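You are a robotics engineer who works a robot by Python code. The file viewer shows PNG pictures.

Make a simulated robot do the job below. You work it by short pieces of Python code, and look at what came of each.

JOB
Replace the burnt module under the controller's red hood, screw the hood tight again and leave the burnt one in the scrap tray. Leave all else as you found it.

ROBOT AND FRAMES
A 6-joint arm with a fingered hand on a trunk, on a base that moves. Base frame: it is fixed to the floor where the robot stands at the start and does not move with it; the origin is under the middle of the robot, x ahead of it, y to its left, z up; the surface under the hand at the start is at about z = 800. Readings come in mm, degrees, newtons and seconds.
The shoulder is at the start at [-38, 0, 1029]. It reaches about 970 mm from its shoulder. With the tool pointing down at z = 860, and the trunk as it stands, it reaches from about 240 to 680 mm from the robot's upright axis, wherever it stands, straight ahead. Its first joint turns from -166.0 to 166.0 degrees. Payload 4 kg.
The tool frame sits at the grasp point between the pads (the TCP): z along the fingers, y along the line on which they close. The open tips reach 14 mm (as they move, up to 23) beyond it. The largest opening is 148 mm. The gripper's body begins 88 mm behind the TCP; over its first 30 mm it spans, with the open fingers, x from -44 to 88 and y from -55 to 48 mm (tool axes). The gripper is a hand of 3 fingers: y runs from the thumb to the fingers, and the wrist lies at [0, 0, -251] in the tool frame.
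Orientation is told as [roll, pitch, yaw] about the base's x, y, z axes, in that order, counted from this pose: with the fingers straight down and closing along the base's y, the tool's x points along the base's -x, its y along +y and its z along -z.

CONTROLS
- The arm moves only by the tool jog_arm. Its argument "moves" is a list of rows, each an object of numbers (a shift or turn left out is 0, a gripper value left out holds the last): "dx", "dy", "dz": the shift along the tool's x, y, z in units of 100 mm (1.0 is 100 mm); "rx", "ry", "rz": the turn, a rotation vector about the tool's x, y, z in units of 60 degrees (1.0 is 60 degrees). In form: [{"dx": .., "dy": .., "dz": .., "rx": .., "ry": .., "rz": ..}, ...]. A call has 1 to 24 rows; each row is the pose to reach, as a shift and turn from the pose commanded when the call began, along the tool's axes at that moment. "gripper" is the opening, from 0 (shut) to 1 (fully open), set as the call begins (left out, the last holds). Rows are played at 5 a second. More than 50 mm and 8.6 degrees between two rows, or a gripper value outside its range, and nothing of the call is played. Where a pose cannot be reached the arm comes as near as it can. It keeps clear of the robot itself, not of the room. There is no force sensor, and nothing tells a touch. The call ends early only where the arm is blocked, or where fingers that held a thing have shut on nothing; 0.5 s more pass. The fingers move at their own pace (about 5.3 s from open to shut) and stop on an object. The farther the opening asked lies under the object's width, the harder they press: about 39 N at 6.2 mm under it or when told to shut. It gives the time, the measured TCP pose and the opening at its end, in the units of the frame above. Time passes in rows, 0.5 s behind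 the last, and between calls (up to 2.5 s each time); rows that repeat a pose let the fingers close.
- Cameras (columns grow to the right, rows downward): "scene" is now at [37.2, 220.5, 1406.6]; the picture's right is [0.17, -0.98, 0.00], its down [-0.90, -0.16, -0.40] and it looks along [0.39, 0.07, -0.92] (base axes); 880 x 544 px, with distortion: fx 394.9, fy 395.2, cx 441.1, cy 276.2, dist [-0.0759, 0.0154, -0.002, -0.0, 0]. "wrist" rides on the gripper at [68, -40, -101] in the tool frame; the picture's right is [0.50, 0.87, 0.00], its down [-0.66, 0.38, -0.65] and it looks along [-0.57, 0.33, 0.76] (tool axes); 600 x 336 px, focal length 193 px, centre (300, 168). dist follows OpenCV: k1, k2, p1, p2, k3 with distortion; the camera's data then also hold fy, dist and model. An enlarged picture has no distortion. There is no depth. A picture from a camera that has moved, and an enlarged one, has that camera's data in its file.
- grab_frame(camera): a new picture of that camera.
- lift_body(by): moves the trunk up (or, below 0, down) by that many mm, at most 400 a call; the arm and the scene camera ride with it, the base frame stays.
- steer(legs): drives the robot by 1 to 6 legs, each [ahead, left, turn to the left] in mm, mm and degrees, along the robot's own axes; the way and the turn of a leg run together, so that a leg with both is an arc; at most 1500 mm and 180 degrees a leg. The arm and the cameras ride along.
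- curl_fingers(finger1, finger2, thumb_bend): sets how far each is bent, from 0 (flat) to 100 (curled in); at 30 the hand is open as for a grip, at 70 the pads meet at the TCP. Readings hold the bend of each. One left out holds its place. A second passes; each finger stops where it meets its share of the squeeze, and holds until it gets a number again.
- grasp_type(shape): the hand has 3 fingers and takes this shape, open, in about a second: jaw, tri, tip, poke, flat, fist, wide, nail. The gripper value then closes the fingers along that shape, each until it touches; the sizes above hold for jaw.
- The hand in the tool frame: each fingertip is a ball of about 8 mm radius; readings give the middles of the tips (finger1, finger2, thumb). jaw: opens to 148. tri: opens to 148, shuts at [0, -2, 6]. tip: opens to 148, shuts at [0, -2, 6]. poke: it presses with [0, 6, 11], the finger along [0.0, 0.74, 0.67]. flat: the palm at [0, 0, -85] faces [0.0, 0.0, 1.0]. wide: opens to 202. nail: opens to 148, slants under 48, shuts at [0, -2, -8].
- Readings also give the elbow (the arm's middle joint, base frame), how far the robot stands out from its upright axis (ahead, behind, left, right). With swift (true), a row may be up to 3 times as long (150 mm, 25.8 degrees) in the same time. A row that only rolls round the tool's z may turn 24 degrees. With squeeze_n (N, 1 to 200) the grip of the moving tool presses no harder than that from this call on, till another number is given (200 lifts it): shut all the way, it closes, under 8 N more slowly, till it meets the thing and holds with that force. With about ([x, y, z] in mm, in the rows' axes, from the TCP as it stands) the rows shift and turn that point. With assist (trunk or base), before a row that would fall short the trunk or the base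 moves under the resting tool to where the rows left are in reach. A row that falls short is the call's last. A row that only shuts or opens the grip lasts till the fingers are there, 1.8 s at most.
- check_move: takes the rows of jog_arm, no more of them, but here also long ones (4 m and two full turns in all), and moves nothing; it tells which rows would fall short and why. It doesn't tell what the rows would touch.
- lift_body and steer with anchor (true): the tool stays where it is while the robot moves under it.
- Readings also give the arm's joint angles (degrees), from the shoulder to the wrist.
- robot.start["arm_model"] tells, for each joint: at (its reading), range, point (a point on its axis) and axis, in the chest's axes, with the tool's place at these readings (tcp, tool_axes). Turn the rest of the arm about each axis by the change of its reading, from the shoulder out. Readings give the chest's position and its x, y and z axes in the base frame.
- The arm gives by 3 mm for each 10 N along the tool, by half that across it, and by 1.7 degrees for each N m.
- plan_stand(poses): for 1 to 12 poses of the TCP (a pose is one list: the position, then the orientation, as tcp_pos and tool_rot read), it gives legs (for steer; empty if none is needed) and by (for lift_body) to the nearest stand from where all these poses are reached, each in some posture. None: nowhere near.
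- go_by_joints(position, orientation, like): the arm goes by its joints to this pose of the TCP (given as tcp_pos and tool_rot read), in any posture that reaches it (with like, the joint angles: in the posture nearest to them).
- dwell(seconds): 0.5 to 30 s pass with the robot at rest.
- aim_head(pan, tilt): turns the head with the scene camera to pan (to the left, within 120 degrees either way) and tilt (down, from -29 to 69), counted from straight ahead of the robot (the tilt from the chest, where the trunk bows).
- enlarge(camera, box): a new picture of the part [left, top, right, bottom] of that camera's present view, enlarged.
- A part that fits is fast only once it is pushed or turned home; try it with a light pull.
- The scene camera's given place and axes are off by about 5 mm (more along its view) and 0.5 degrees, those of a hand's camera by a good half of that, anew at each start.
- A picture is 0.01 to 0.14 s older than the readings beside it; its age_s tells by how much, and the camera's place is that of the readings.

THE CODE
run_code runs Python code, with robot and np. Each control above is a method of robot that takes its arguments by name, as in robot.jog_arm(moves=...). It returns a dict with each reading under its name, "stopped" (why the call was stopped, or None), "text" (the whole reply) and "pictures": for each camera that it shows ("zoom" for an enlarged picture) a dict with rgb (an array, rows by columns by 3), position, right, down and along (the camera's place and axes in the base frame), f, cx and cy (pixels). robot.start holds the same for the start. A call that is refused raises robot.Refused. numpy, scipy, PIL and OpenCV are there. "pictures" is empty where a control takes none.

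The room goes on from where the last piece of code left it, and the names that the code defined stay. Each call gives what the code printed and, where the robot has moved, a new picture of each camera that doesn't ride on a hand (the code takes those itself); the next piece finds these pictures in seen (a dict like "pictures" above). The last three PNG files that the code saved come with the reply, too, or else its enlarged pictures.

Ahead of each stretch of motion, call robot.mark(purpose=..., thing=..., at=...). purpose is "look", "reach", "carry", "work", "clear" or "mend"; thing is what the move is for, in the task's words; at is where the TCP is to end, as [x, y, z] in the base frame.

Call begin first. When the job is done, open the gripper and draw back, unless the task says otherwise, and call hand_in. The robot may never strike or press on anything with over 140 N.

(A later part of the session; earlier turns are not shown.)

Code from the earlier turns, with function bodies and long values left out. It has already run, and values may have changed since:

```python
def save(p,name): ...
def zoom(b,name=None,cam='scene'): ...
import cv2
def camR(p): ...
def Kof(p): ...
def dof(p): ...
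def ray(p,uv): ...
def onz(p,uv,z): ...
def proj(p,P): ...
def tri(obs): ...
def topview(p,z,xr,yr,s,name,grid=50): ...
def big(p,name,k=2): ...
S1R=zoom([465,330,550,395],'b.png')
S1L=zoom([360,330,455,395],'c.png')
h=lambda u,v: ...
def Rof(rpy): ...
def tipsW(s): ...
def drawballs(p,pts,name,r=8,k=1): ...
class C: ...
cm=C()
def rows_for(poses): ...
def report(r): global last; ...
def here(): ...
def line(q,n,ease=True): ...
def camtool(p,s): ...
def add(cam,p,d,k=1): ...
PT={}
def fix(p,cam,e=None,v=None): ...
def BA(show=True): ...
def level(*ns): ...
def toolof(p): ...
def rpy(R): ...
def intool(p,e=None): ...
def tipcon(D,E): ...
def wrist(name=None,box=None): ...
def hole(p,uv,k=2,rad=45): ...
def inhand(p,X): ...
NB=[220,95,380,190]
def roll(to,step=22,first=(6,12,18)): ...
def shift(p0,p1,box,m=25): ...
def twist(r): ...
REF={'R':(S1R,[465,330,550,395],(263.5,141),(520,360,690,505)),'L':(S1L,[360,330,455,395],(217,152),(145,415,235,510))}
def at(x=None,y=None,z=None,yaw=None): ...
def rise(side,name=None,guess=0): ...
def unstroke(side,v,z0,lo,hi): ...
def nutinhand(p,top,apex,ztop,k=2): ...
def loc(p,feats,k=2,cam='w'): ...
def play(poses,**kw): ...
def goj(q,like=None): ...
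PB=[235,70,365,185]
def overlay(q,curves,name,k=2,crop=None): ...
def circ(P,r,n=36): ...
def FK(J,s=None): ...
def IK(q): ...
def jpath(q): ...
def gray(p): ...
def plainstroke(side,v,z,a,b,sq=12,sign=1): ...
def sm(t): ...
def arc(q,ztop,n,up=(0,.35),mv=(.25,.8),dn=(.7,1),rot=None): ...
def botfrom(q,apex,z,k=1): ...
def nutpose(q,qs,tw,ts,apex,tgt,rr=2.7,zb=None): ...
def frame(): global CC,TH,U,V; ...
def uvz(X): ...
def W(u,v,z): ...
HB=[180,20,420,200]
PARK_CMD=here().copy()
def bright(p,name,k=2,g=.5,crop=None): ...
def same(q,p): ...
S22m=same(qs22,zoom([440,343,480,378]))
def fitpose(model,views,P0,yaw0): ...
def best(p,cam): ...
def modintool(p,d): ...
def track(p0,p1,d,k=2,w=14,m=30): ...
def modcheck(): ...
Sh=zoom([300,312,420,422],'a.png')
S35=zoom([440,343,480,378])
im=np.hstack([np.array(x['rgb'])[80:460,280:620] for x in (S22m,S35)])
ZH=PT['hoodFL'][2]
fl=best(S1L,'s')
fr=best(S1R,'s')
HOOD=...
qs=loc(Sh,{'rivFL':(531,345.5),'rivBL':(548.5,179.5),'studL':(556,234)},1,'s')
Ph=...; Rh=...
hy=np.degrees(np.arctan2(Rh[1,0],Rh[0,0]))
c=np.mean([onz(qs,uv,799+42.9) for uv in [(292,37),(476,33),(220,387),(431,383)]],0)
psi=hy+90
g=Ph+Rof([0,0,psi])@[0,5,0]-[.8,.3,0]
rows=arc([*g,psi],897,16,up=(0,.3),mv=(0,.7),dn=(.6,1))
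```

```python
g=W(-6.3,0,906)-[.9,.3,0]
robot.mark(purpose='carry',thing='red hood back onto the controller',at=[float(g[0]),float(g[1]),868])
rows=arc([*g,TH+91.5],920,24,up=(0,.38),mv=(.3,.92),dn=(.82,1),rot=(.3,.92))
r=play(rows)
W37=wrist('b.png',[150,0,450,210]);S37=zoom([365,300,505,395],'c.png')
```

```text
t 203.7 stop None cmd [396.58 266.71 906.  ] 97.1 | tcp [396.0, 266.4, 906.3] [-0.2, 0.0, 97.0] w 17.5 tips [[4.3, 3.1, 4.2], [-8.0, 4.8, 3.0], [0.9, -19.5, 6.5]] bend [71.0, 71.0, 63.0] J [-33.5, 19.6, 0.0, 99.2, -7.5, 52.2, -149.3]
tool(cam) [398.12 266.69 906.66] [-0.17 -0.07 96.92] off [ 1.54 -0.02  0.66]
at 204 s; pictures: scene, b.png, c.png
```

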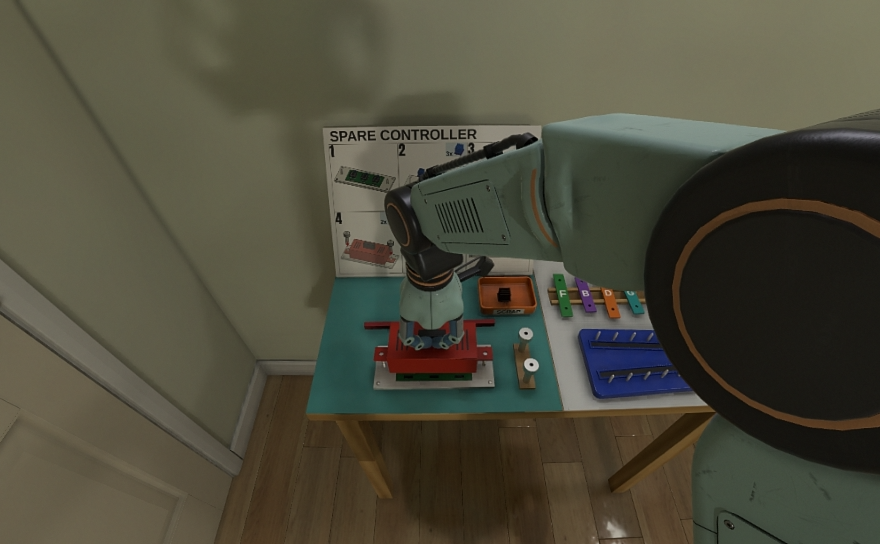

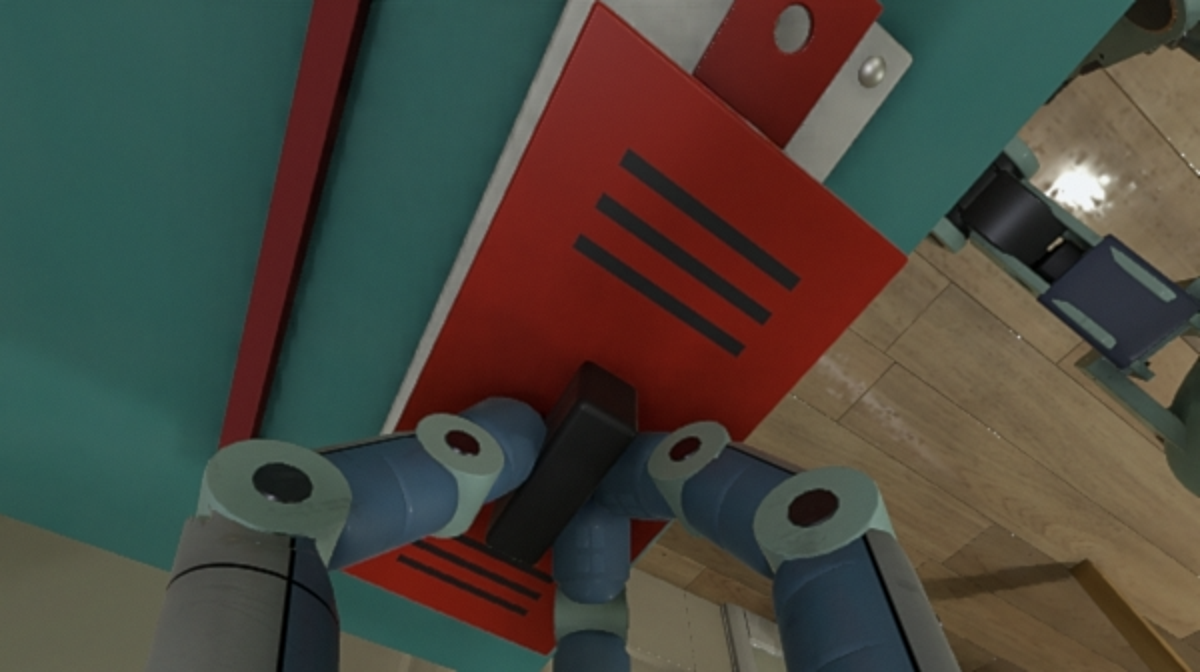

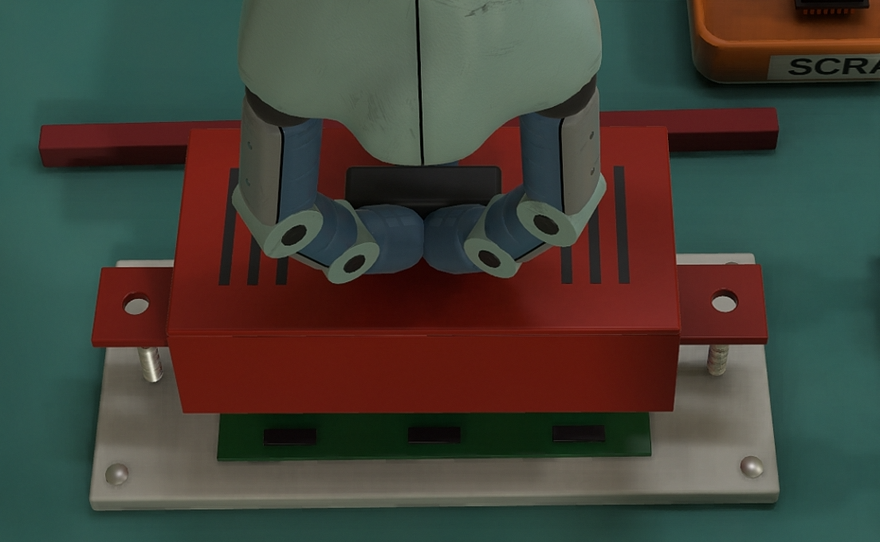

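```python
HOOD.update({'v1B':(20.7,-57.9,.1),'v1F':(-19.5,-57.9,.1),'v3B':(20.7,-38.7,.1),'v3F':(-19.3,-38.7,.1)})
FS37={'rivFL':(117,474),'rivFR':(751.5,466.5),'brdFL':(217.5,459),'brdFR':(651,454)}
qs=loc(S37,FS37,1,'s');q=loc(W37,{'rivFR':(873,72)})
DW37={'BR':(598,2),'FR':(908,260),'BL':(343,570),'FL':(551,656),'hR':(794,28),'v1F':(802,279),'v3F':(737,358),'v1B':(627,148),'v3B':(572,248)}
DS37={'BL':(191,127),'BR':(667,125),'FL':(166,333),'FR':(680,333),'hL':(135.5,303),'hR':(725,300),'bFL':(182,412),'bFR':(674,411),'tBL':(101,268),'tBR':(761,265)}
Ph,Rh=fitpose(HOOD,[(q,DW37,2),(qs,DS37,1)],W(0,0,888),TH)
for n in ('hL','hR','bFL','bFR','bBR'):print(n,uvz(Ph+Rh@HOOD[n]))
Ph2,Rh2=fitpose(HOOD,[(qs,DS37,1)],W(0,0,888),TH)
for n in ('hL','hR'):print(n,uvz(Ph2+Rh2@HOOD[n]))
```

```text
loc [-0.09  0.07  0.26  0.02 -0.01 -0.02] res 2.04
loc [ 0.05 -0.07 -0.01 -0.   -0.    0.  ] res 0.05 tool [398.18 266.61 906.65] [-0.17 -0.06 96.92] off [ 1.6  -0.1   0.65]
pose uvz [  1.12   1.01 888.3 ] rot about own x,y,z [-0.4   1.7  -0.73] max res 4.75
hL [  1.05  88.93 848.08]
hR [ -1.18 -87.46 849.35]
bFL [-34.25  71.96 845.95]
bFR [-36.04 -69.63 846.97]
bBR [ 33.92 -70.53 844.89]
pose uvz [  0.57   0.91 889.32] rot about own x,y,z [-0.49  1.88 -0.9 ] max res 1.95
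hL [  0.64  88.76 848.96]
hR [ -2.1  -87.61 850.53]
at 204 s; pictures: none, as the robot has not moved
```

```python
a=here()+[*(0.25*U-0.65*V),0.8]
r=play([a+[0,0,-d,0] for d in (2,6,11,15,17.5)])
def hoodcheck():
    p=wrist('b.png',[150,0,450,210]);s=zoom([365,300,505,395],'c.png')
    qs=loc(s,track(S37,s,FS37,1,12,8),1,'s')
    return p,s,qs
W38,S38,qs=hoodcheck();W38z=wrist('a.png',[380,0,470,50])
```

```text
t 205.3 stop None cmd [396.89 266.09 888.5 ] 97.9 | tcp [396.3, 266.7, 888.1] [-0.1, 0.0, 97.9] w 17.5 tips [[4.3, 3.1, 4.2], [-8.0, 4.8, 3.0], [0.9, -19.5, 6.5]] bend [71.0, 71.0, 63.0] J [-33.2, 21.0, 0.0, 100.2, -7.7, 49.9, -150.2]
tool(cam) [397.89 266.75 887.11] [-0.19  0.05 97.93] off [ 0.99  0.66 -1.39]
loc [-0.12  0.05  0.29  0.02 -0.   -0.02] res 2.05
tool(cam) [397.89 266.75 887.11] [-0.19  0.05 97.93] off [ 0.99  0.66 -1.39]
at 205 s; pictures: scene, b.png, c.png, a.png
```

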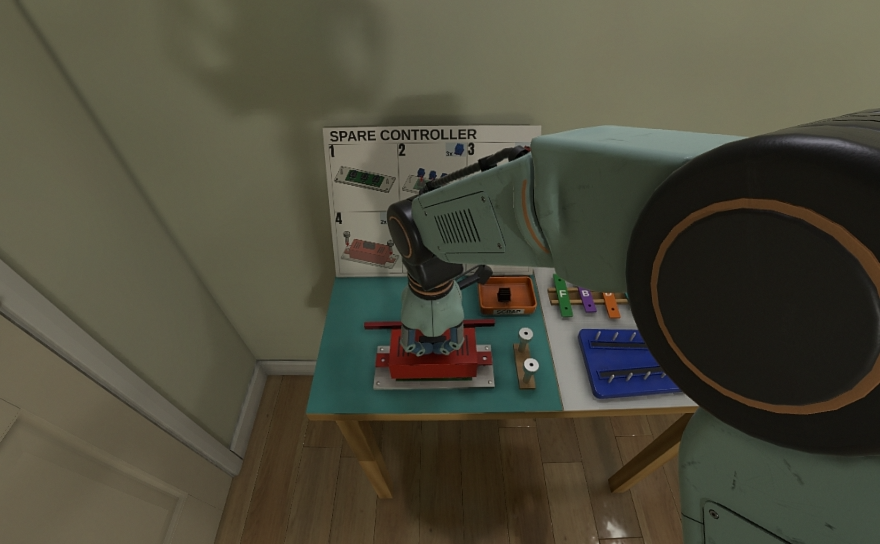

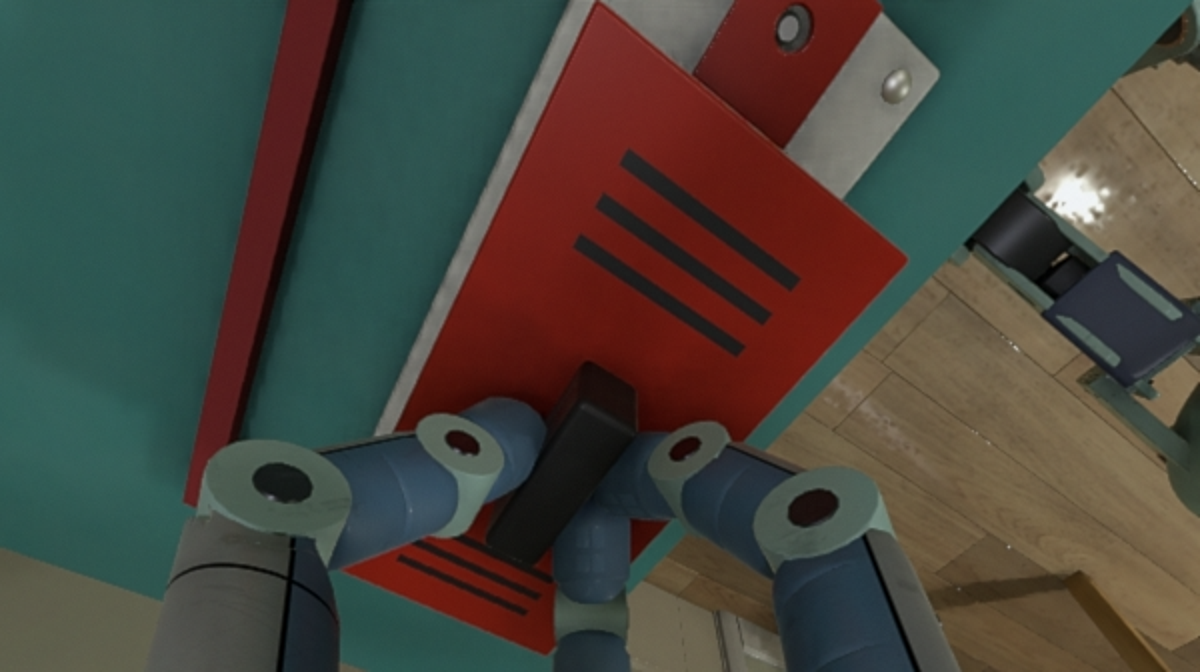

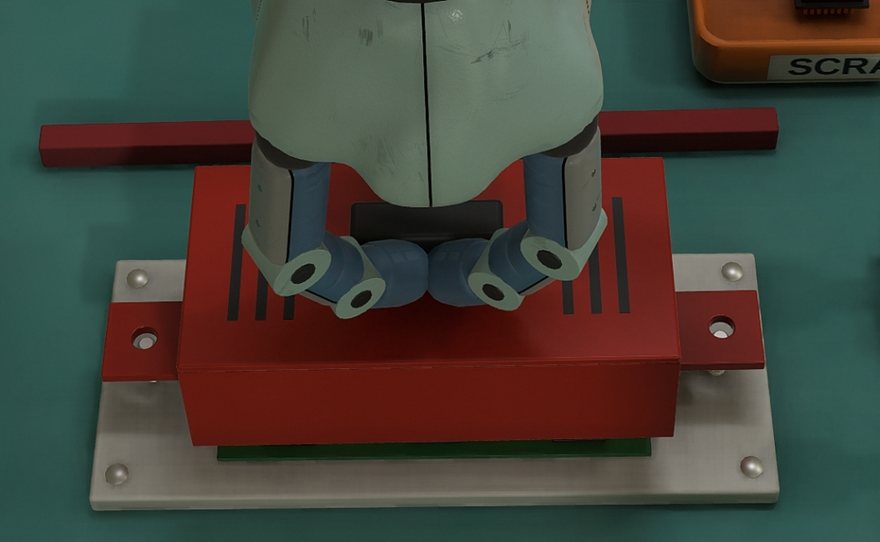

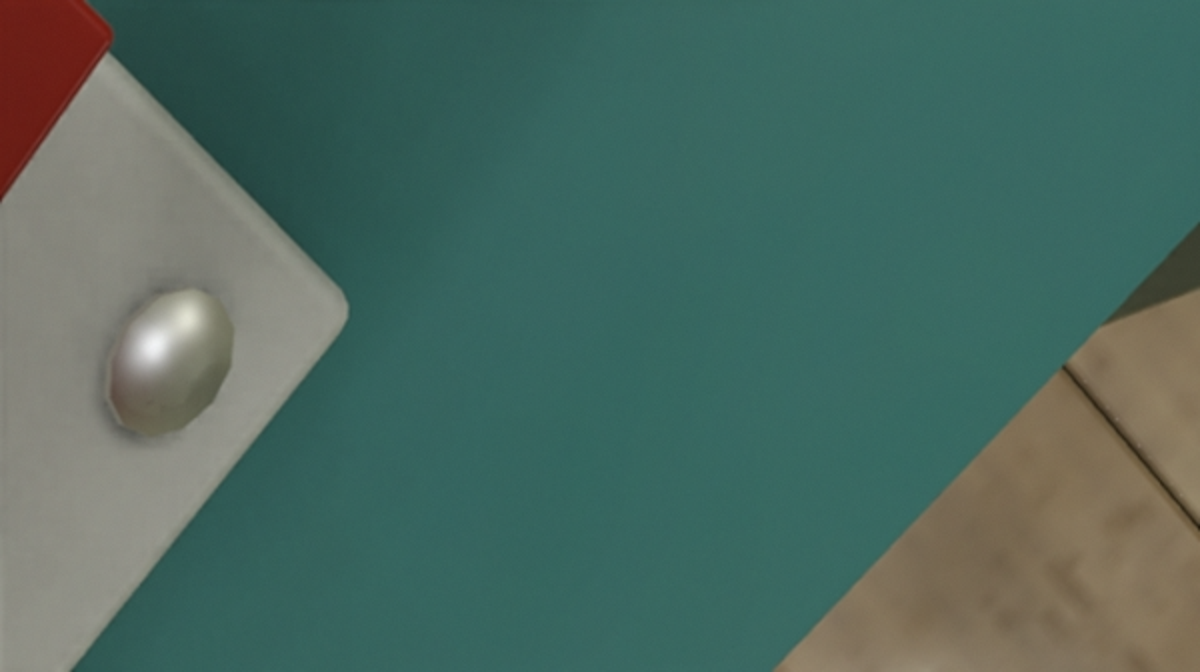

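```python
eL=uvz(onz(qs,(144.3,338),830.5));eR=uvz(onz(qs,(721.5,326.5),831.8));print(eL,eR)
du=-(eL[0]+eR[0])/2;dv=-(eL[1]+eR[1])/2;assert abs(du)<1.5 and abs(dv)<1.5
a=here()+[*(du*.7*U+dv*V),0]
r=play([a+[*(-k*U+[0,0,-d]),0] for d,k in ((1.5,0),(3.5,0),(6,0),(9,0),(13,0),(16.5,0),(19,.3),(20.5,.7))])
W39,S39,qs=hoodcheck()
```

```text
[ -0.73  88.08 830.5 ] [  0.05 -88.1  831.8 ]
t 207.2 stop None cmd [396.43 266.05 868.  ] 97.9 | tcp [395.9, 266.3, 869.8] [-0.2, 0.0, 97.9] w 17.5 tips [[4.3, 3.1, 4.2], [-8.0, 4.8, 3.0], [0.9, -19.5, 6.5]] bend [71.0, 71.0, 63.0] J [-33.0, 22.8, 0.0, 101.0, -8.0, 47.2, -149.9]
tool(cam) [398.43 266.3  868.57] [-0.28  0.03 97.95] off [1.99 0.25 0.57]
lost brdFL 0.28494027
lost brdFR 0.6020676
loc [-0.08 -0.01  0.12 -0.01  0.    0.01] res 0.2
at 207 s; pictures: scene, b.png, c.png
```

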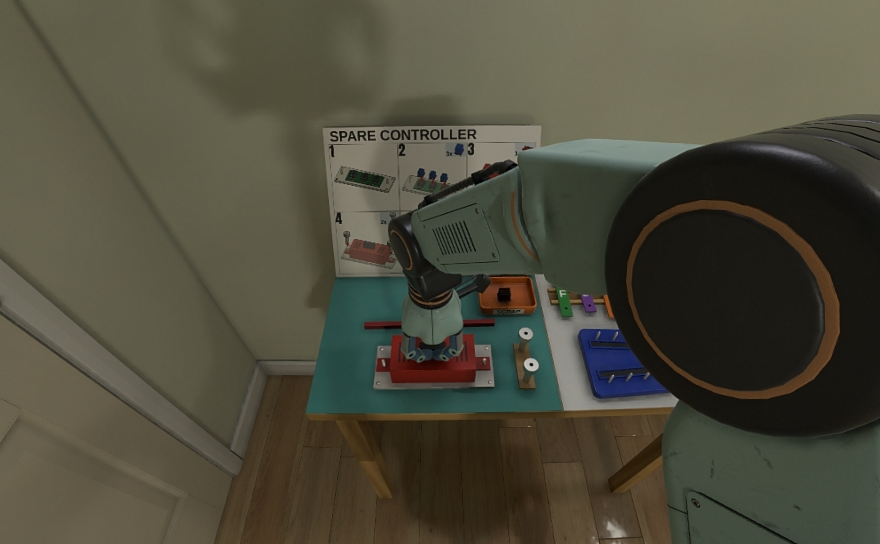

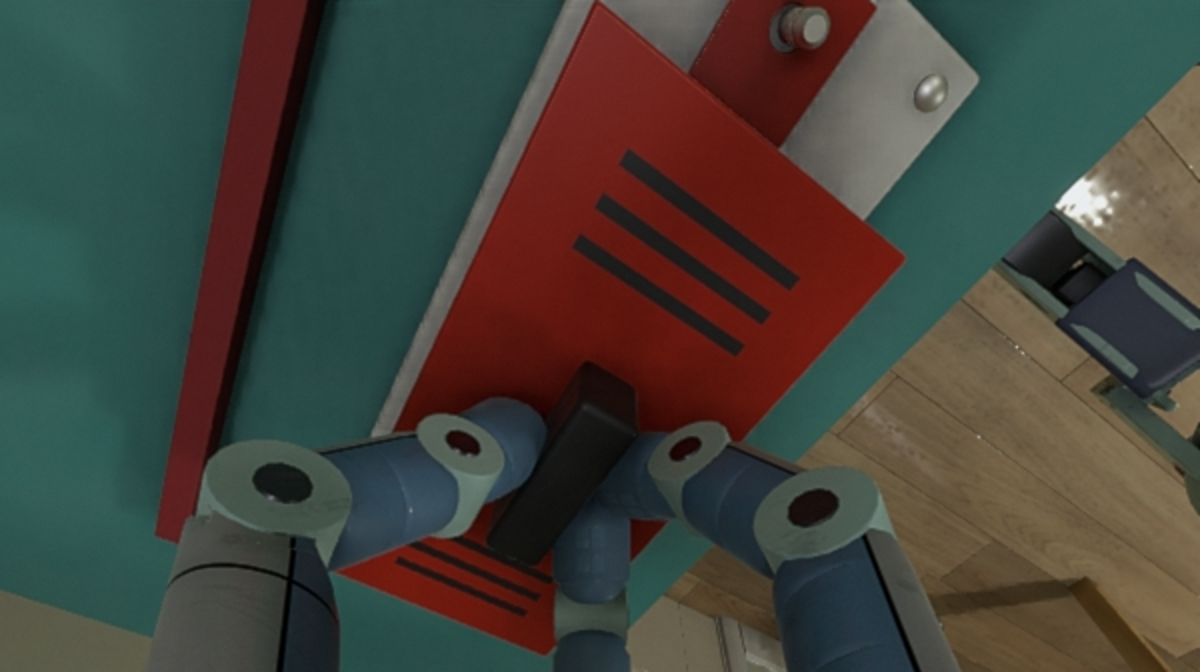

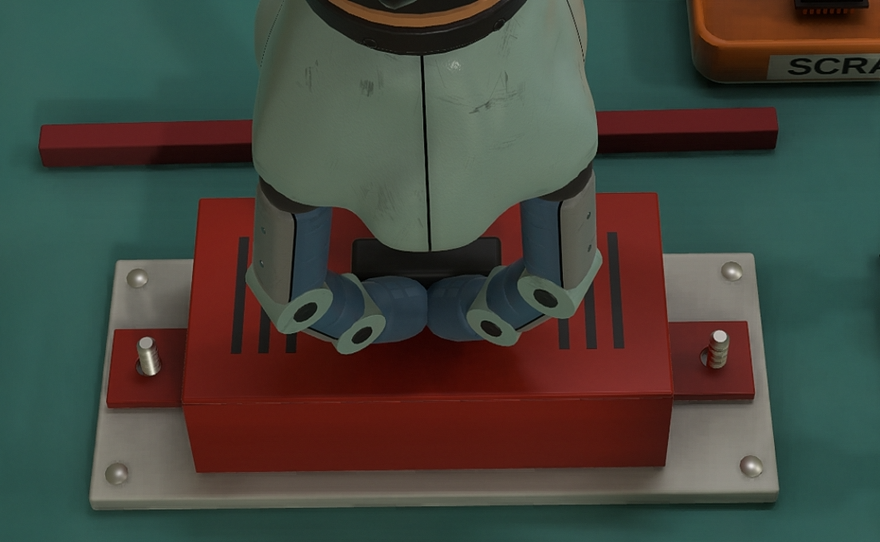

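```python
Sn=zoom([485,315,570,395],'a.png')
robot.mark(purpose='clear',thing='red hood',at=[396,266,890])
r=play([here()]*3+[at(z=871),at(z=880),at(z=892)],gripper=0.27)
g=PT['pegF_top']-[.9,0,0]
robot.mark(purpose='reach',thing='right thumb nut on its peg',at=[float(g[0]),float(g[1]),861])
r=play(arc([*g[:2],884,82],900,10,up=(0,.35),mv=(0,.95),dn=(.55,1)))
W40=wrist('b.png',PB);S40=zoom([365,300,560,395],'c.png')
```

```text
t 209.5 stop None cmd [396.43 266.05 892.  ] 97.9 | tcp [397.4, 265.7, 891.3] [-0.2, 0.0, 97.9] w 40.5 tips [[24.8, 14.2, 5.9], [-23.9, 14.5, 5.8], [-0.1, -27.6, 5.9]] bend [59.0, 59.0, 59.0] J [-33.3, 20.7, 0.0, 100.1, -7.7, 50.3, -150.2]
t 212.0 stop None cmd [448.11 110.96 884.  ] 82.0 | tcp [447.8, 111.6, 882.5] [0.1, 0.1, 82.0] w 40.5 tips [[24.8, 14.2, 5.9], [-23.9, 14.5, 5.8], [-0.1, -27.6, 5.9]] bend [59.0, 59.0, 59.0] J [-13.6, 18.9, 0.0, 102.6, -3.4, 48.1, -156.4]
tool(cam) [449.57 112.25 882.85] [-0.01  0.03 82.04] off [ 1.46  1.29 -1.15]
at 212 s; pictures: scene, a.png, b.png, c.png
```

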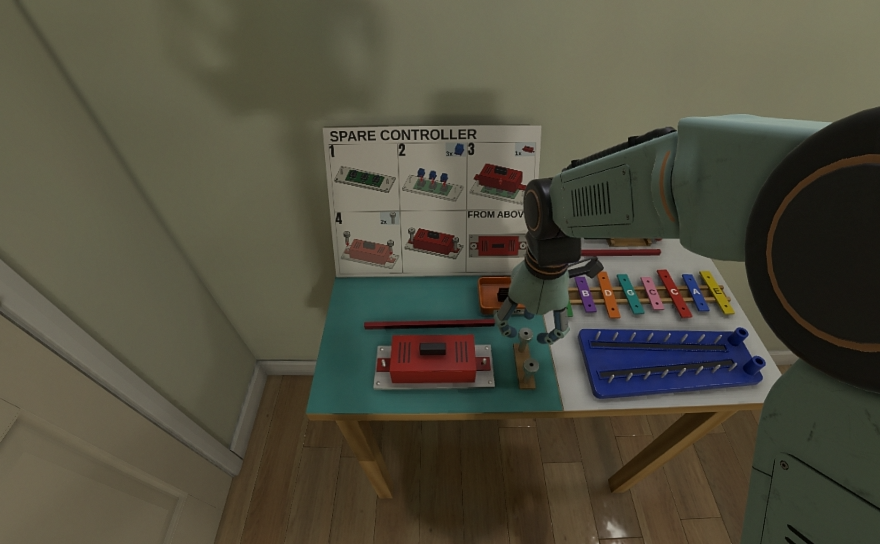

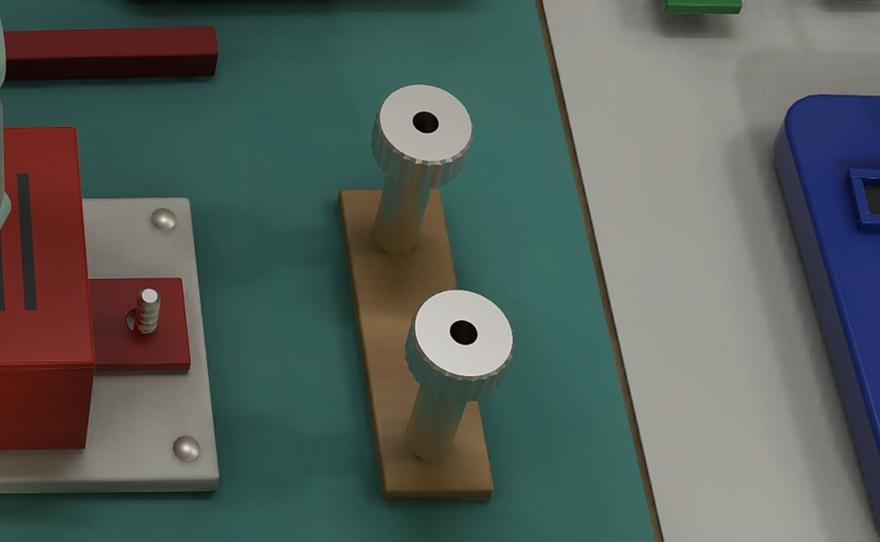

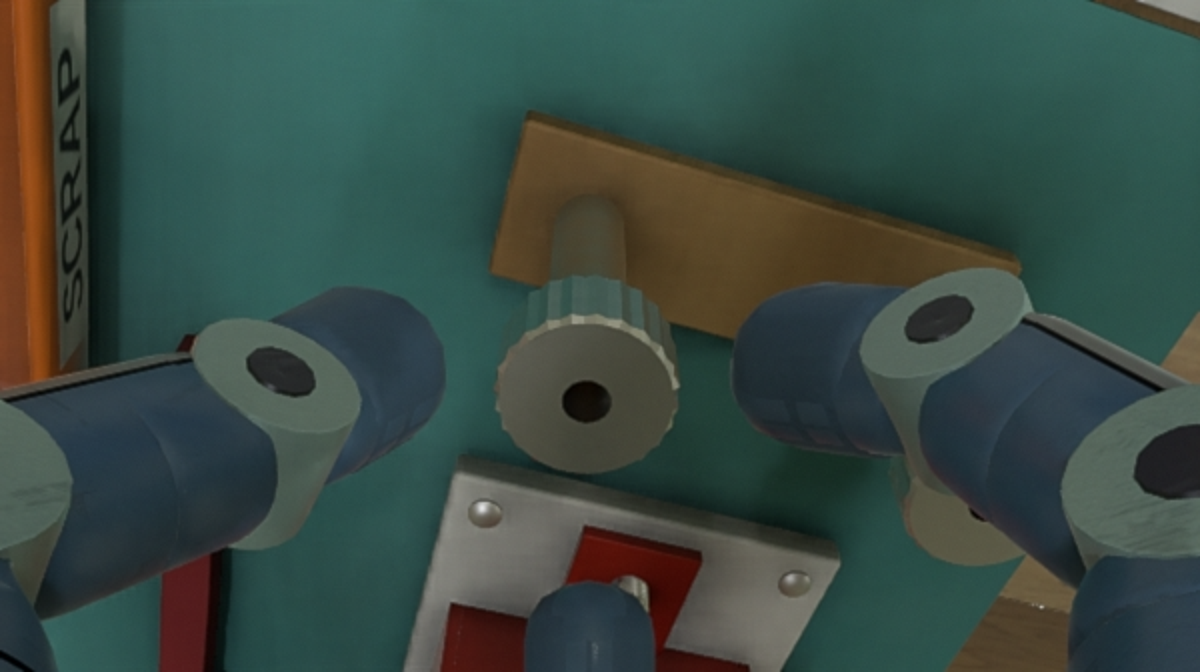

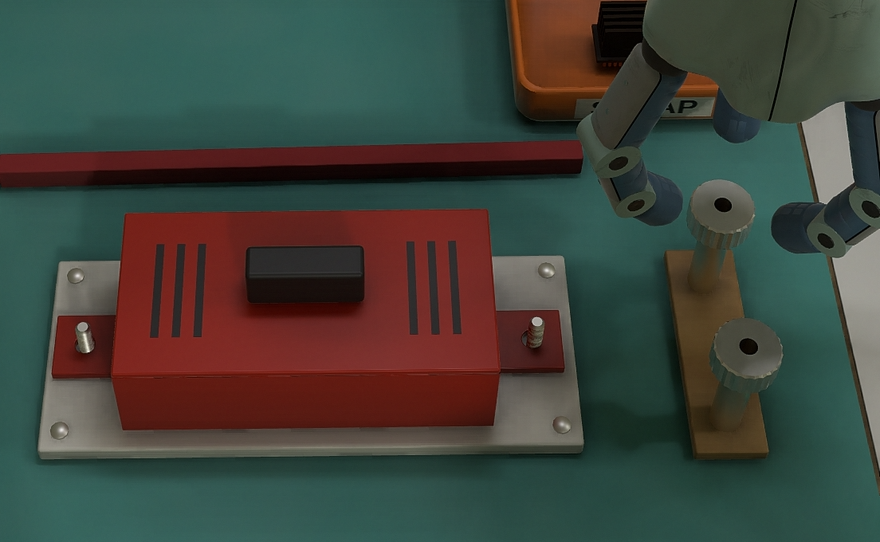

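```python
q=loc(W40,{'rivFR':(794,583),'rivBR':(485,513),'woodBL':(490,272),'woodBR':(527,119)})
qs=loc(S40,{'rivFR':(562,424.5),'rivBR':(546.5,270),'rivFL':(59.5,430.5),'rivBL':(76,275),'studR':(538,321.5),'studL':(82.5,327)},1,'s')
fitpose(HOOD,[(qs,{'BL':(125,214),'BR':(488,209),'FL':(111,374),'FR':(499,370),'bFL':(122,430),'bFR':(495,425)},1),(q,{'tBR':(585,535),'tFR':(702,557),'bBR':(451,603)},2)],W(0,0,850),TH)
qn=loc(Sn,{'rivFR':(186,448.5),'rivBR':(163,219),'studR':(149,295.5),'woodFL':(384.5,491.5),'woodFR':(492.5,489.5)},1,'s')
NF,e=tri([(q,hole(W40,(587,401))[0]),(qn,hole(Sn,(426,122),1,28)[0])]);NN=onz(qn,hole(Sn,(463,332),1,28)[0],NF[2]);print(NF,e,NN)
g=NF+[0,0,1.0]-(q['toolP']-cm.P);print(g)
r=play(line([*g,82],4))
r=play([here()],gripper=0,squeeze_n=12);print(twist(r));assert 17<r['width']<25
robot.mark(purpose='carry',thing='right thumb nut onto its stud',at=[412.3,179.8,872])
g=PT['studR']+[-.9,0,56.7+7]
rows=arc([*g,100],897,14,up=(0,.5),mv=(.38,.92),dn=(.72,1))
r=play(rows)
W41=wrist('b.png',PB);S41=zoom([450,320,535,395],'c.png')
```

```text
loc [-0.35 -0.98  0.13 -0.03  0.03  0.01] res 0.49 tool [449.16 111.22 882.96] [ 0.01  0.07 82.04] off [ 1.05  0.25 -1.04]
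loc [ 0.05  0.08 -0.07  0.    0.01  0.01] res 0.78
pose uvz [  1.16   0.92 850.04] rot about own x,y,z [0.06 0.56 0.09] max res 2.01
loc [ 0.12 -0.03 -0.1   0.    0.   -0.01] res 1.16
[449.28 111.68 860.07] [0.09, 0.09] [388.71 105.79 860.07]
[448.23 111.42 862.11]
t 213.1 stop None cmd [448.23 111.42 862.11] 82.0 | tcp [447.6, 112.1, 862.4] [0.1, 0.1, 82.1] w 40.5 tips [[24.8, 14.2, 5.9], [-23.9, 14.5, 5.8], [-0.1, -27.6, 5.9]] bend [59.0, 59.0, 59.0] J [-13.5, 20.9, 0.0, 103.5, -3.5, 45.3, -156.3]
t 214.6 stop None cmd [448.23 111.42 862.11] 82.0 | tcp [447.7, 112.2, 862.5] [0.0, 0.1, 82.1] w 21.8 tips [[15.6, 9.5, 5.2], [-16.6, 8.8, 5.4], [0.2, -17.4, 5.0]] bend [65.0, 65.0, 64.0] J [-13.5, 20.9, 0.0, 103.5, -3.5, 45.3, -156.3]
[0.11 2.51 1.51]
t 217.8 stop None cmd [411.54 179.73 889.31] 100.0 | tcp [411.8, 179.7, 889.1] [0.1, 0.1, 100.0] w 21.8 tips [[14.7, 8.3, 4.9], [-16.6, 8.8, 5.4], [0.2, -17.4, 5.0]] bend [65.0, 65.0, 64.0] J [-23.1, 17.2, 0.0, 105.3, -5.7, 47.9, -163.4]
tool(cam) [413.68 179.92 888.15] [  0.12   0.11 100.07] off [ 2.13  0.18 -1.15]
at 218 s; pictures: scene, b.png, c.png
```

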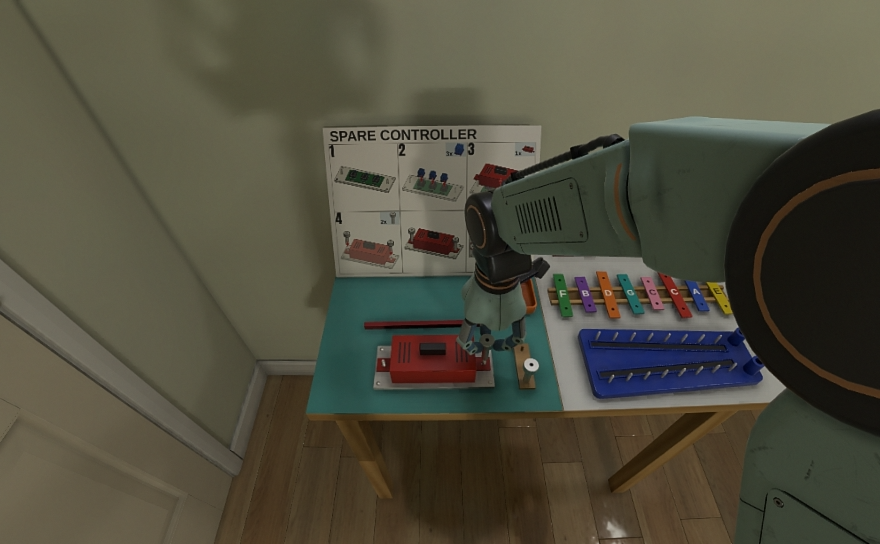

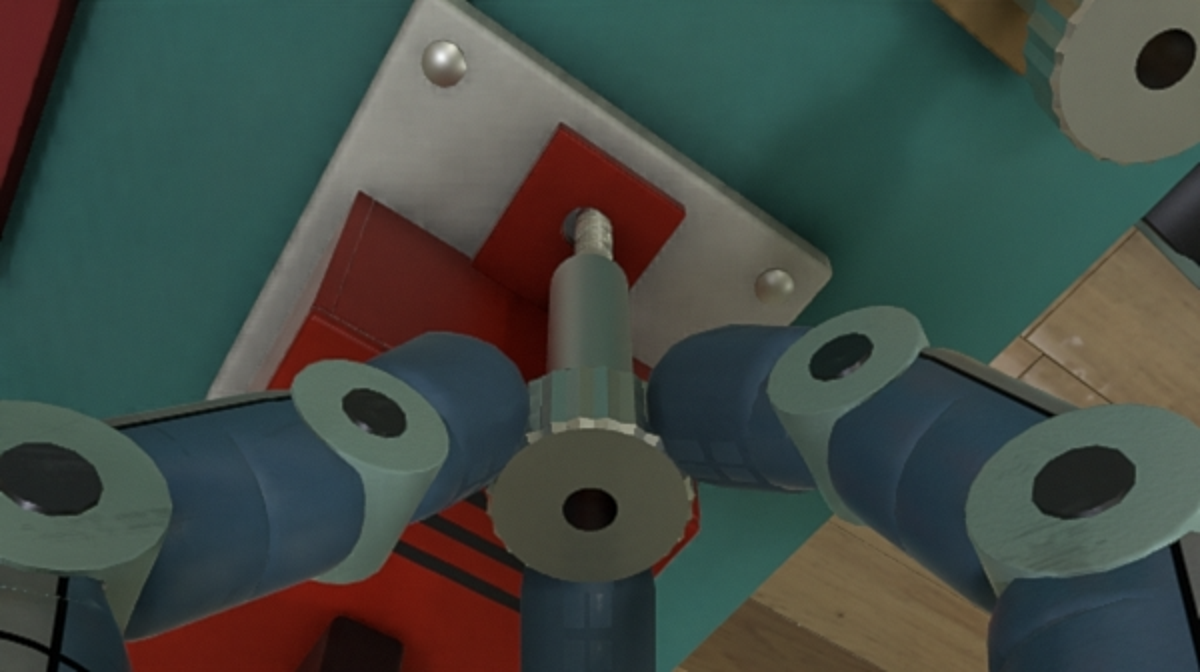

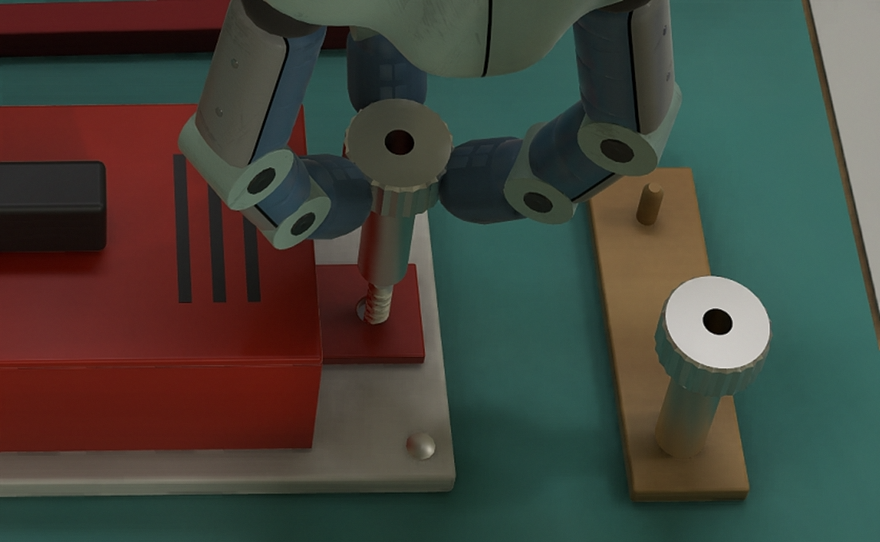

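```python
FW41={'rivFR':(774,286),'rivBR':(444.5,63.5)}
FS41={'rivFR':(420.5,446),'pegF_top':(654.5,188.5),'woodFL':(631,492),'woodFR':(749,490)}
q=loc(W41,FW41);qs=loc(S41,FS41,1,'s')
top,bot=nutpose(q,qs,(589,509),(399,142),(589,253),PT['studR'],3,810.2)
```

```text
loc [-0.28 -0.09  0.64  0.    0.03  0.  ] res 0.62 tool [413.34 179.83 888.82] [  0.15   0.1  100.07] off [ 1.8   0.1  -0.49]
loc [ 0.07 -0.12  0.04 -0.01  0.01  0.03] res 3.01
top [412.3  180.52 888.46] [0.15, 0.15] in tool [-0.86  0.91  0.36] bot [413.07 180.14 832.96] target [412.44 179.73 825.61] corr [-0.63 -0.4  -7.35]
at 218 s; pictures: a.png
```

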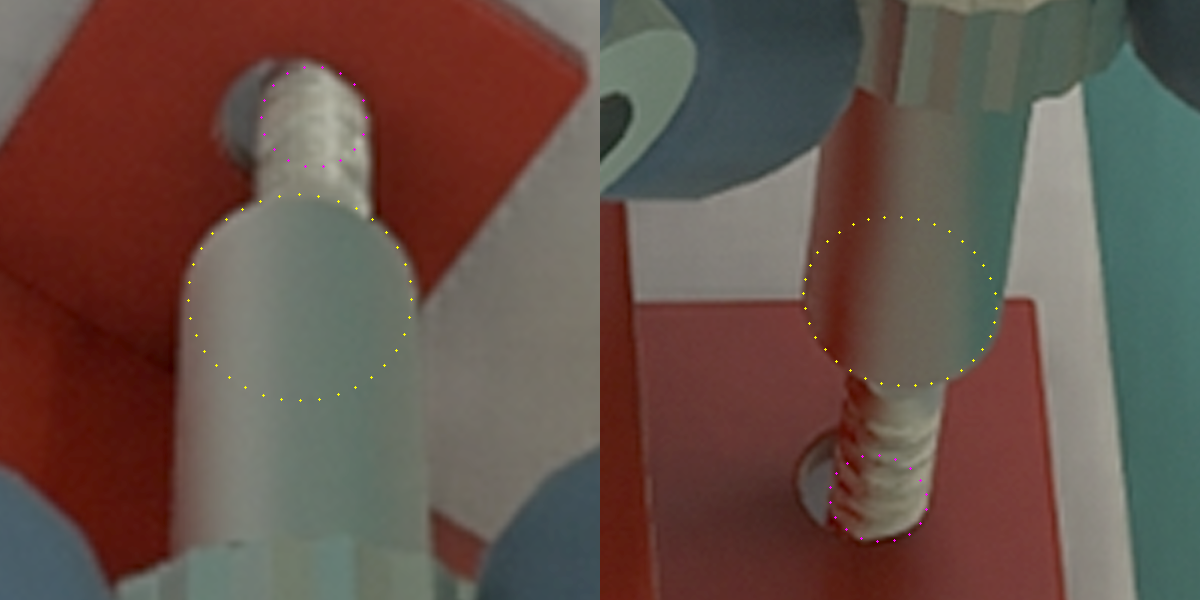

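```python
a=here()+[-.63,-.4,0,0]
r=play([a+[k*.5,-k*.2,-d,0] for d,k in ((2.5,0),(5,0),(7,0),(9,0),(11.5,0),(14.5,.3),(17,.7),(18.5,1),(19.5,1))])
wrist('b.png',NB);zoom([465,330,550,395],'c.png');
REF['R']=(S1R,[465,330,550,395],(263.5,141),(520,462,690,510))
v=rise('R',None,4.4)
```

```text
t 219.9 stop None cmd [411.41 179.13 869.81] 100.0 | tcp [411.3, 179.4, 870.4] [0.1, 0.0, 100.0] w 21.7 tips [[14.7, 8.3, 4.9], [-16.6, 8.8, 5.4], [0.2, -17.4, 5.0]] bend [65.0, 65.0, 64.0] J [-22.9, 18.9, 0.0, 106.3, -5.9, 45.2, -163.3]
tool(cam) [412.88 178.44 869.87] [ 0.13  0.1  99.95] off [ 1.47 -0.69  0.07]
rise 4.3 side px -0.85 shift [0.33 1.3 ] 0.96 727 738
at 220 s; pictures: scene, b.png, c.png
```

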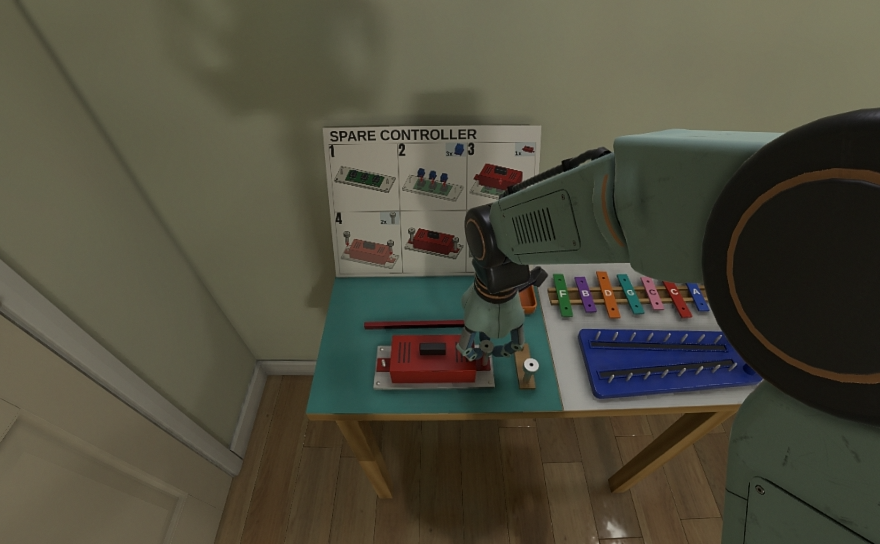

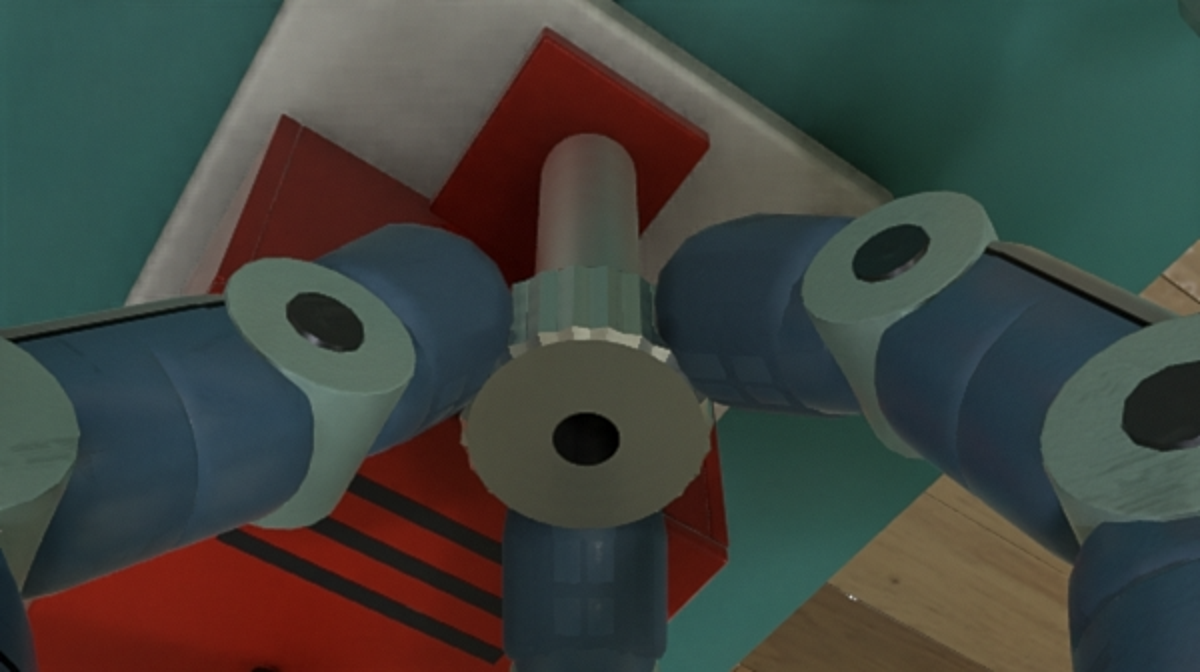

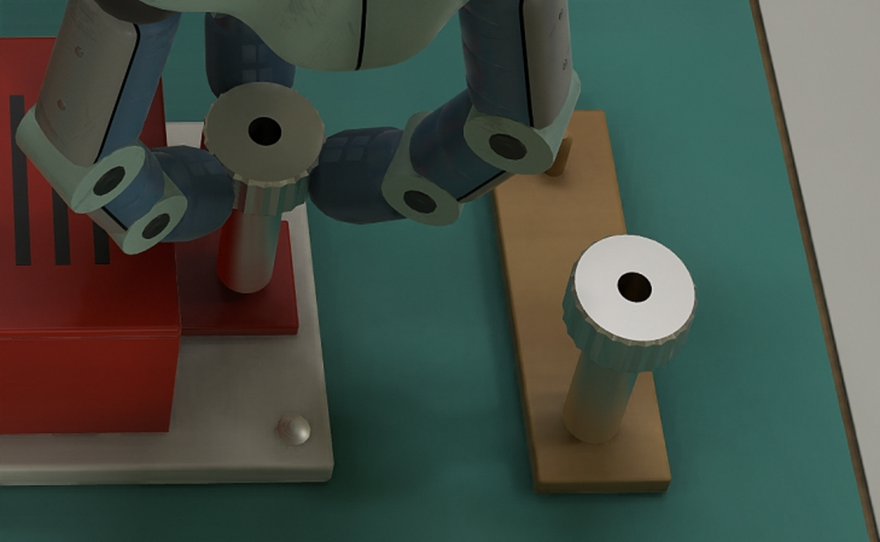

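```python
robot.mark(purpose='work',thing='screw right thumb nut down',at=[412.3,179.8,868])
z=868.8
r=play([at(z=z)]+[at(z=z,yaw=q[3]) for q in roll(-232)]);print(twist(r));v=rise('R','a.png',3.4);wrist('b.png',NB);
```

```text
t 223.9 stop None cmd [411.41 179.13 868.8 ] -232.0 | tcp [412.4, 178.7, 869.2] [-0.1, 0.1, 128.1] w 22.7 tips [[14.0, 7.6, 5.5], [-16.0, 8.8, 4.8], [0.2, -17.4, 5.0]] bend [66.0, 65.0, 64.0] J [-22.9, 18.9, 0.0, 106.5, -6.0, 44.8, 168.7]
[-1.48 -0.67  2.68]
rise 3.21 side px 2.41 shift [0.52 1.45] 0.95 727 560
tool(cam) [413.18 178.23 868.4 ] [ -0.03   0.15 127.98] off [ 1.76 -0.9  -0.4 ]
at 224 s; pictures: scene, a.png, b.png
```

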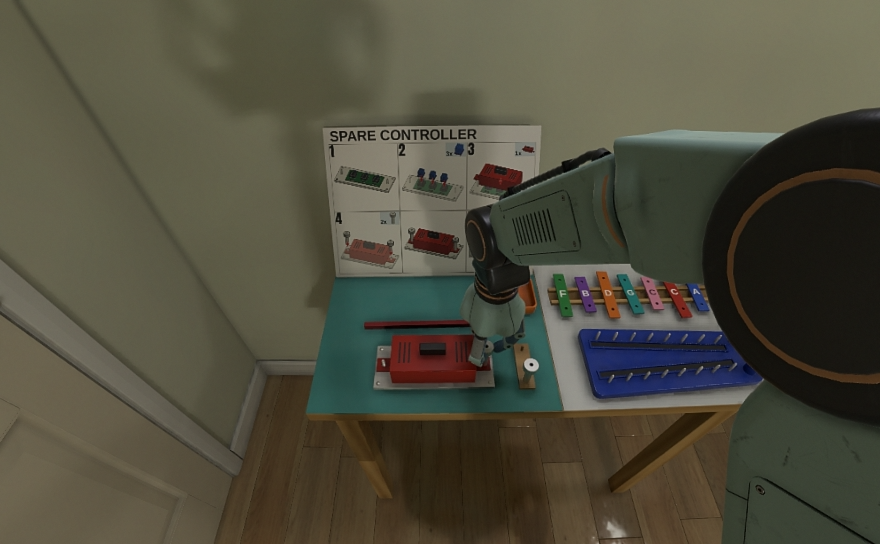

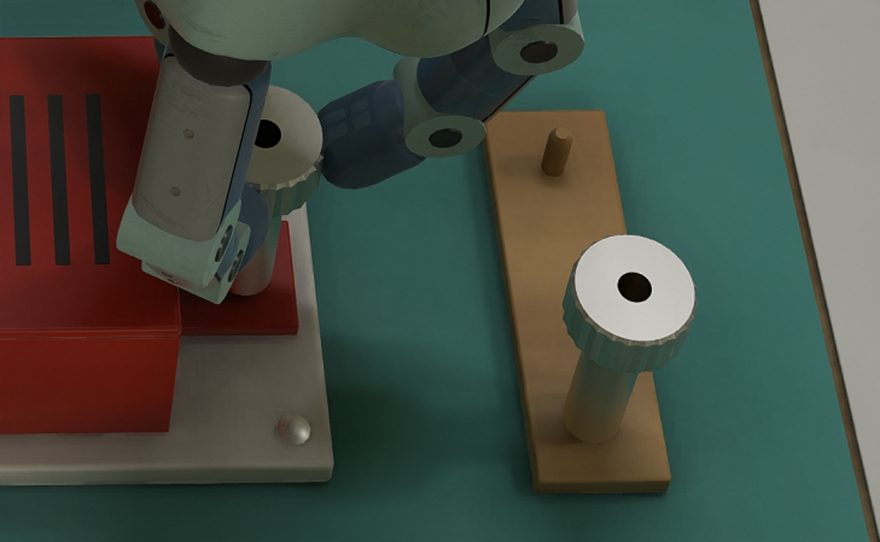

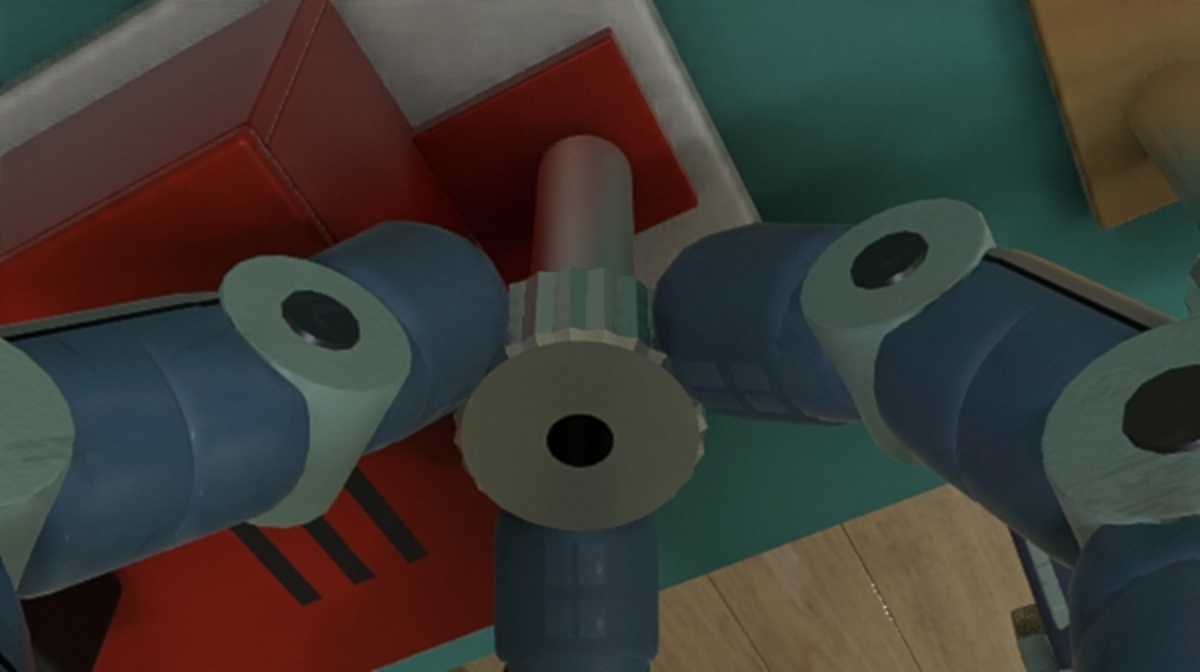

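```python
def gray(p):
    g=cv2.GaussianBlur(np.log(np.array(p['rgb']).astype(np.float32)+8),(0,0),1.2);g=g[...,0]-g[...,1]
    return np.ascontiguousarray(g)
def regrip(side,v,z,hi,sq=12):
    play([here(),at(z=z)]+[at(z=z,yaw=q[3]) for q in roll(hi,23.5)],gripper=0.23)
    r=play([here()],gripper=0,squeeze_n=sq);assert 17<r['width']<25
    return rise(side,'a.png',v)
ZR=867.3
for i in range(2):
    v0=v;v=regrip('R',v,ZR+v-.8,102);assert abs(v-v0)<.5
    r=play(roll(-233));print(twist(r));assert abs(twist(r)).max()<10;v-=.93
v=regrip('R',v,ZR+v-.8,102)
```

```text
t 228.9 stop None cmd [411.41 179.13 869.71] 102.0 | tcp [410.5, 178.2, 869.9] [0.2, 0.2, 102.0] w 34.7 tips [[20.3, 12.2, 5.4], [-22.2, 11.4, 4.8], [0.2, -25.3, 5.5]] bend [61.0, 61.0, 61.0] J [-23.0, 18.9, 0.0, 106.4, -6.1, 45.1, -165.0]
t 230.0 stop None cmd [411.41 179.13 869.71] 102.0 | tcp [410.9, 178.3, 869.7] [0.2, 0.2, 102.1] w 20.5 tips [[14.8, 9.1, 4.8], [-16.7, 8.8, 4.8], [-0.3, -17.5, 5.5]] bend [65.0, 65.0, 65.0] J [-23.0, 18.9, 0.0, 106.3, -6.1, 45.1, -165.0]
rise 3.06 side px 0.07 shift [-0.    1.01] 1.0 727 729
t 233.8 stop None cmd [411.41 179.13 869.71] -233.0 | tcp [411.2, 178.9, 868.8] [-0.2, 0.1, 126.9] w 20.4 tips [[14.8, 9.1, 4.8], [-15.8, 8.2, 5.2], [-0.3, -17.5, 5.5]] bend [66.0, 65.0, 65.0] J [-22.9, 18.9, 0.0, 106.6, -6.0, 44.6, 169.9]
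[1.04 1.72 0.44]
t 238.5 stop None cmd [411.41 179.13 868.63] 102.0 | tcp [411.3, 178.7, 868.6] [0.0, 0.0, 102.2] w 34.4 tips [[21.6, 13.3, 6.3], [-22.3, 11.9, 6.0], [-0.3, -24.9, 6.4]] bend [61.0, 61.0, 61.0] J [-22.8, 19.0, 0.0, 106.4, -5.8, 44.9, -165.5]
t 239.7 stop None cmd [411.41 179.13 868.63] 102.0 | tcp [412.6, 180.1, 867.6] [0.1, -0.1, 101.8] w 20.0 tips [[15.3, 8.7, 5.5], [-16.2, 8.7, 5.6], [0.1, -16.2, 6.7]] bend [65.0, 64.0, 65.0] J [-22.8, 19.1, 0.0, 106.4, -5.8, 44.8, -165.3]
rise 2.12 side px 0.03 shift [0.05 0.76] 1.0 727 728
t 243.6 stop None cmd [411.41 179.13 868.63] -233.0 | tcp [411.2, 179.9, 867.5] [-0.2, 0.1, 126.5] w 19.1 tips [[14.9, 8.0, 5.1], [-16.0, 8.2, 5.0], [0.1, -16.2, 6.7]] bend [65.0, 65.0, 65.0] J [-22.9, 18.9, 0.0, 106.9, -5.9, 44.2, 170.2]
[-2.29  2.37  1.53]
t 248.4 stop None cmd [411.41 179.13 867.69] 102.0 | tcp [410.8, 177.8, 867.6] [0.2, 0.0, 101.8] w 34.3 tips [[21.2, 12.5, 5.5], [-21.3, 12.2, 6.4], [0.3, -25.0, 5.6]] bend [61.0, 61.0, 61.0] J [-22.7, 19.1, 0.0, 106.5, -5.8, 44.9, -165.4]
t 249.7 stop None cmd [411.41 179.13 867.69] 102.0 | tcp [410.8, 177.5, 867.4] [0.2, 0.0, 101.8] w 21.4 tips [[14.1, 7.6, 5.3], [-16.2, 9.7, 5.7], [-0.2, -17.8, 6.0]] bend [66.0, 64.0, 64.0] J [-22.7, 19.1, 0.0, 106.5, -5.7, 44.9, -165.5]
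rise 1.25 side px -0.01 shift [-0.11  0.51] 1.0 727 725
at 250 s; pictures: scene, a.png
```

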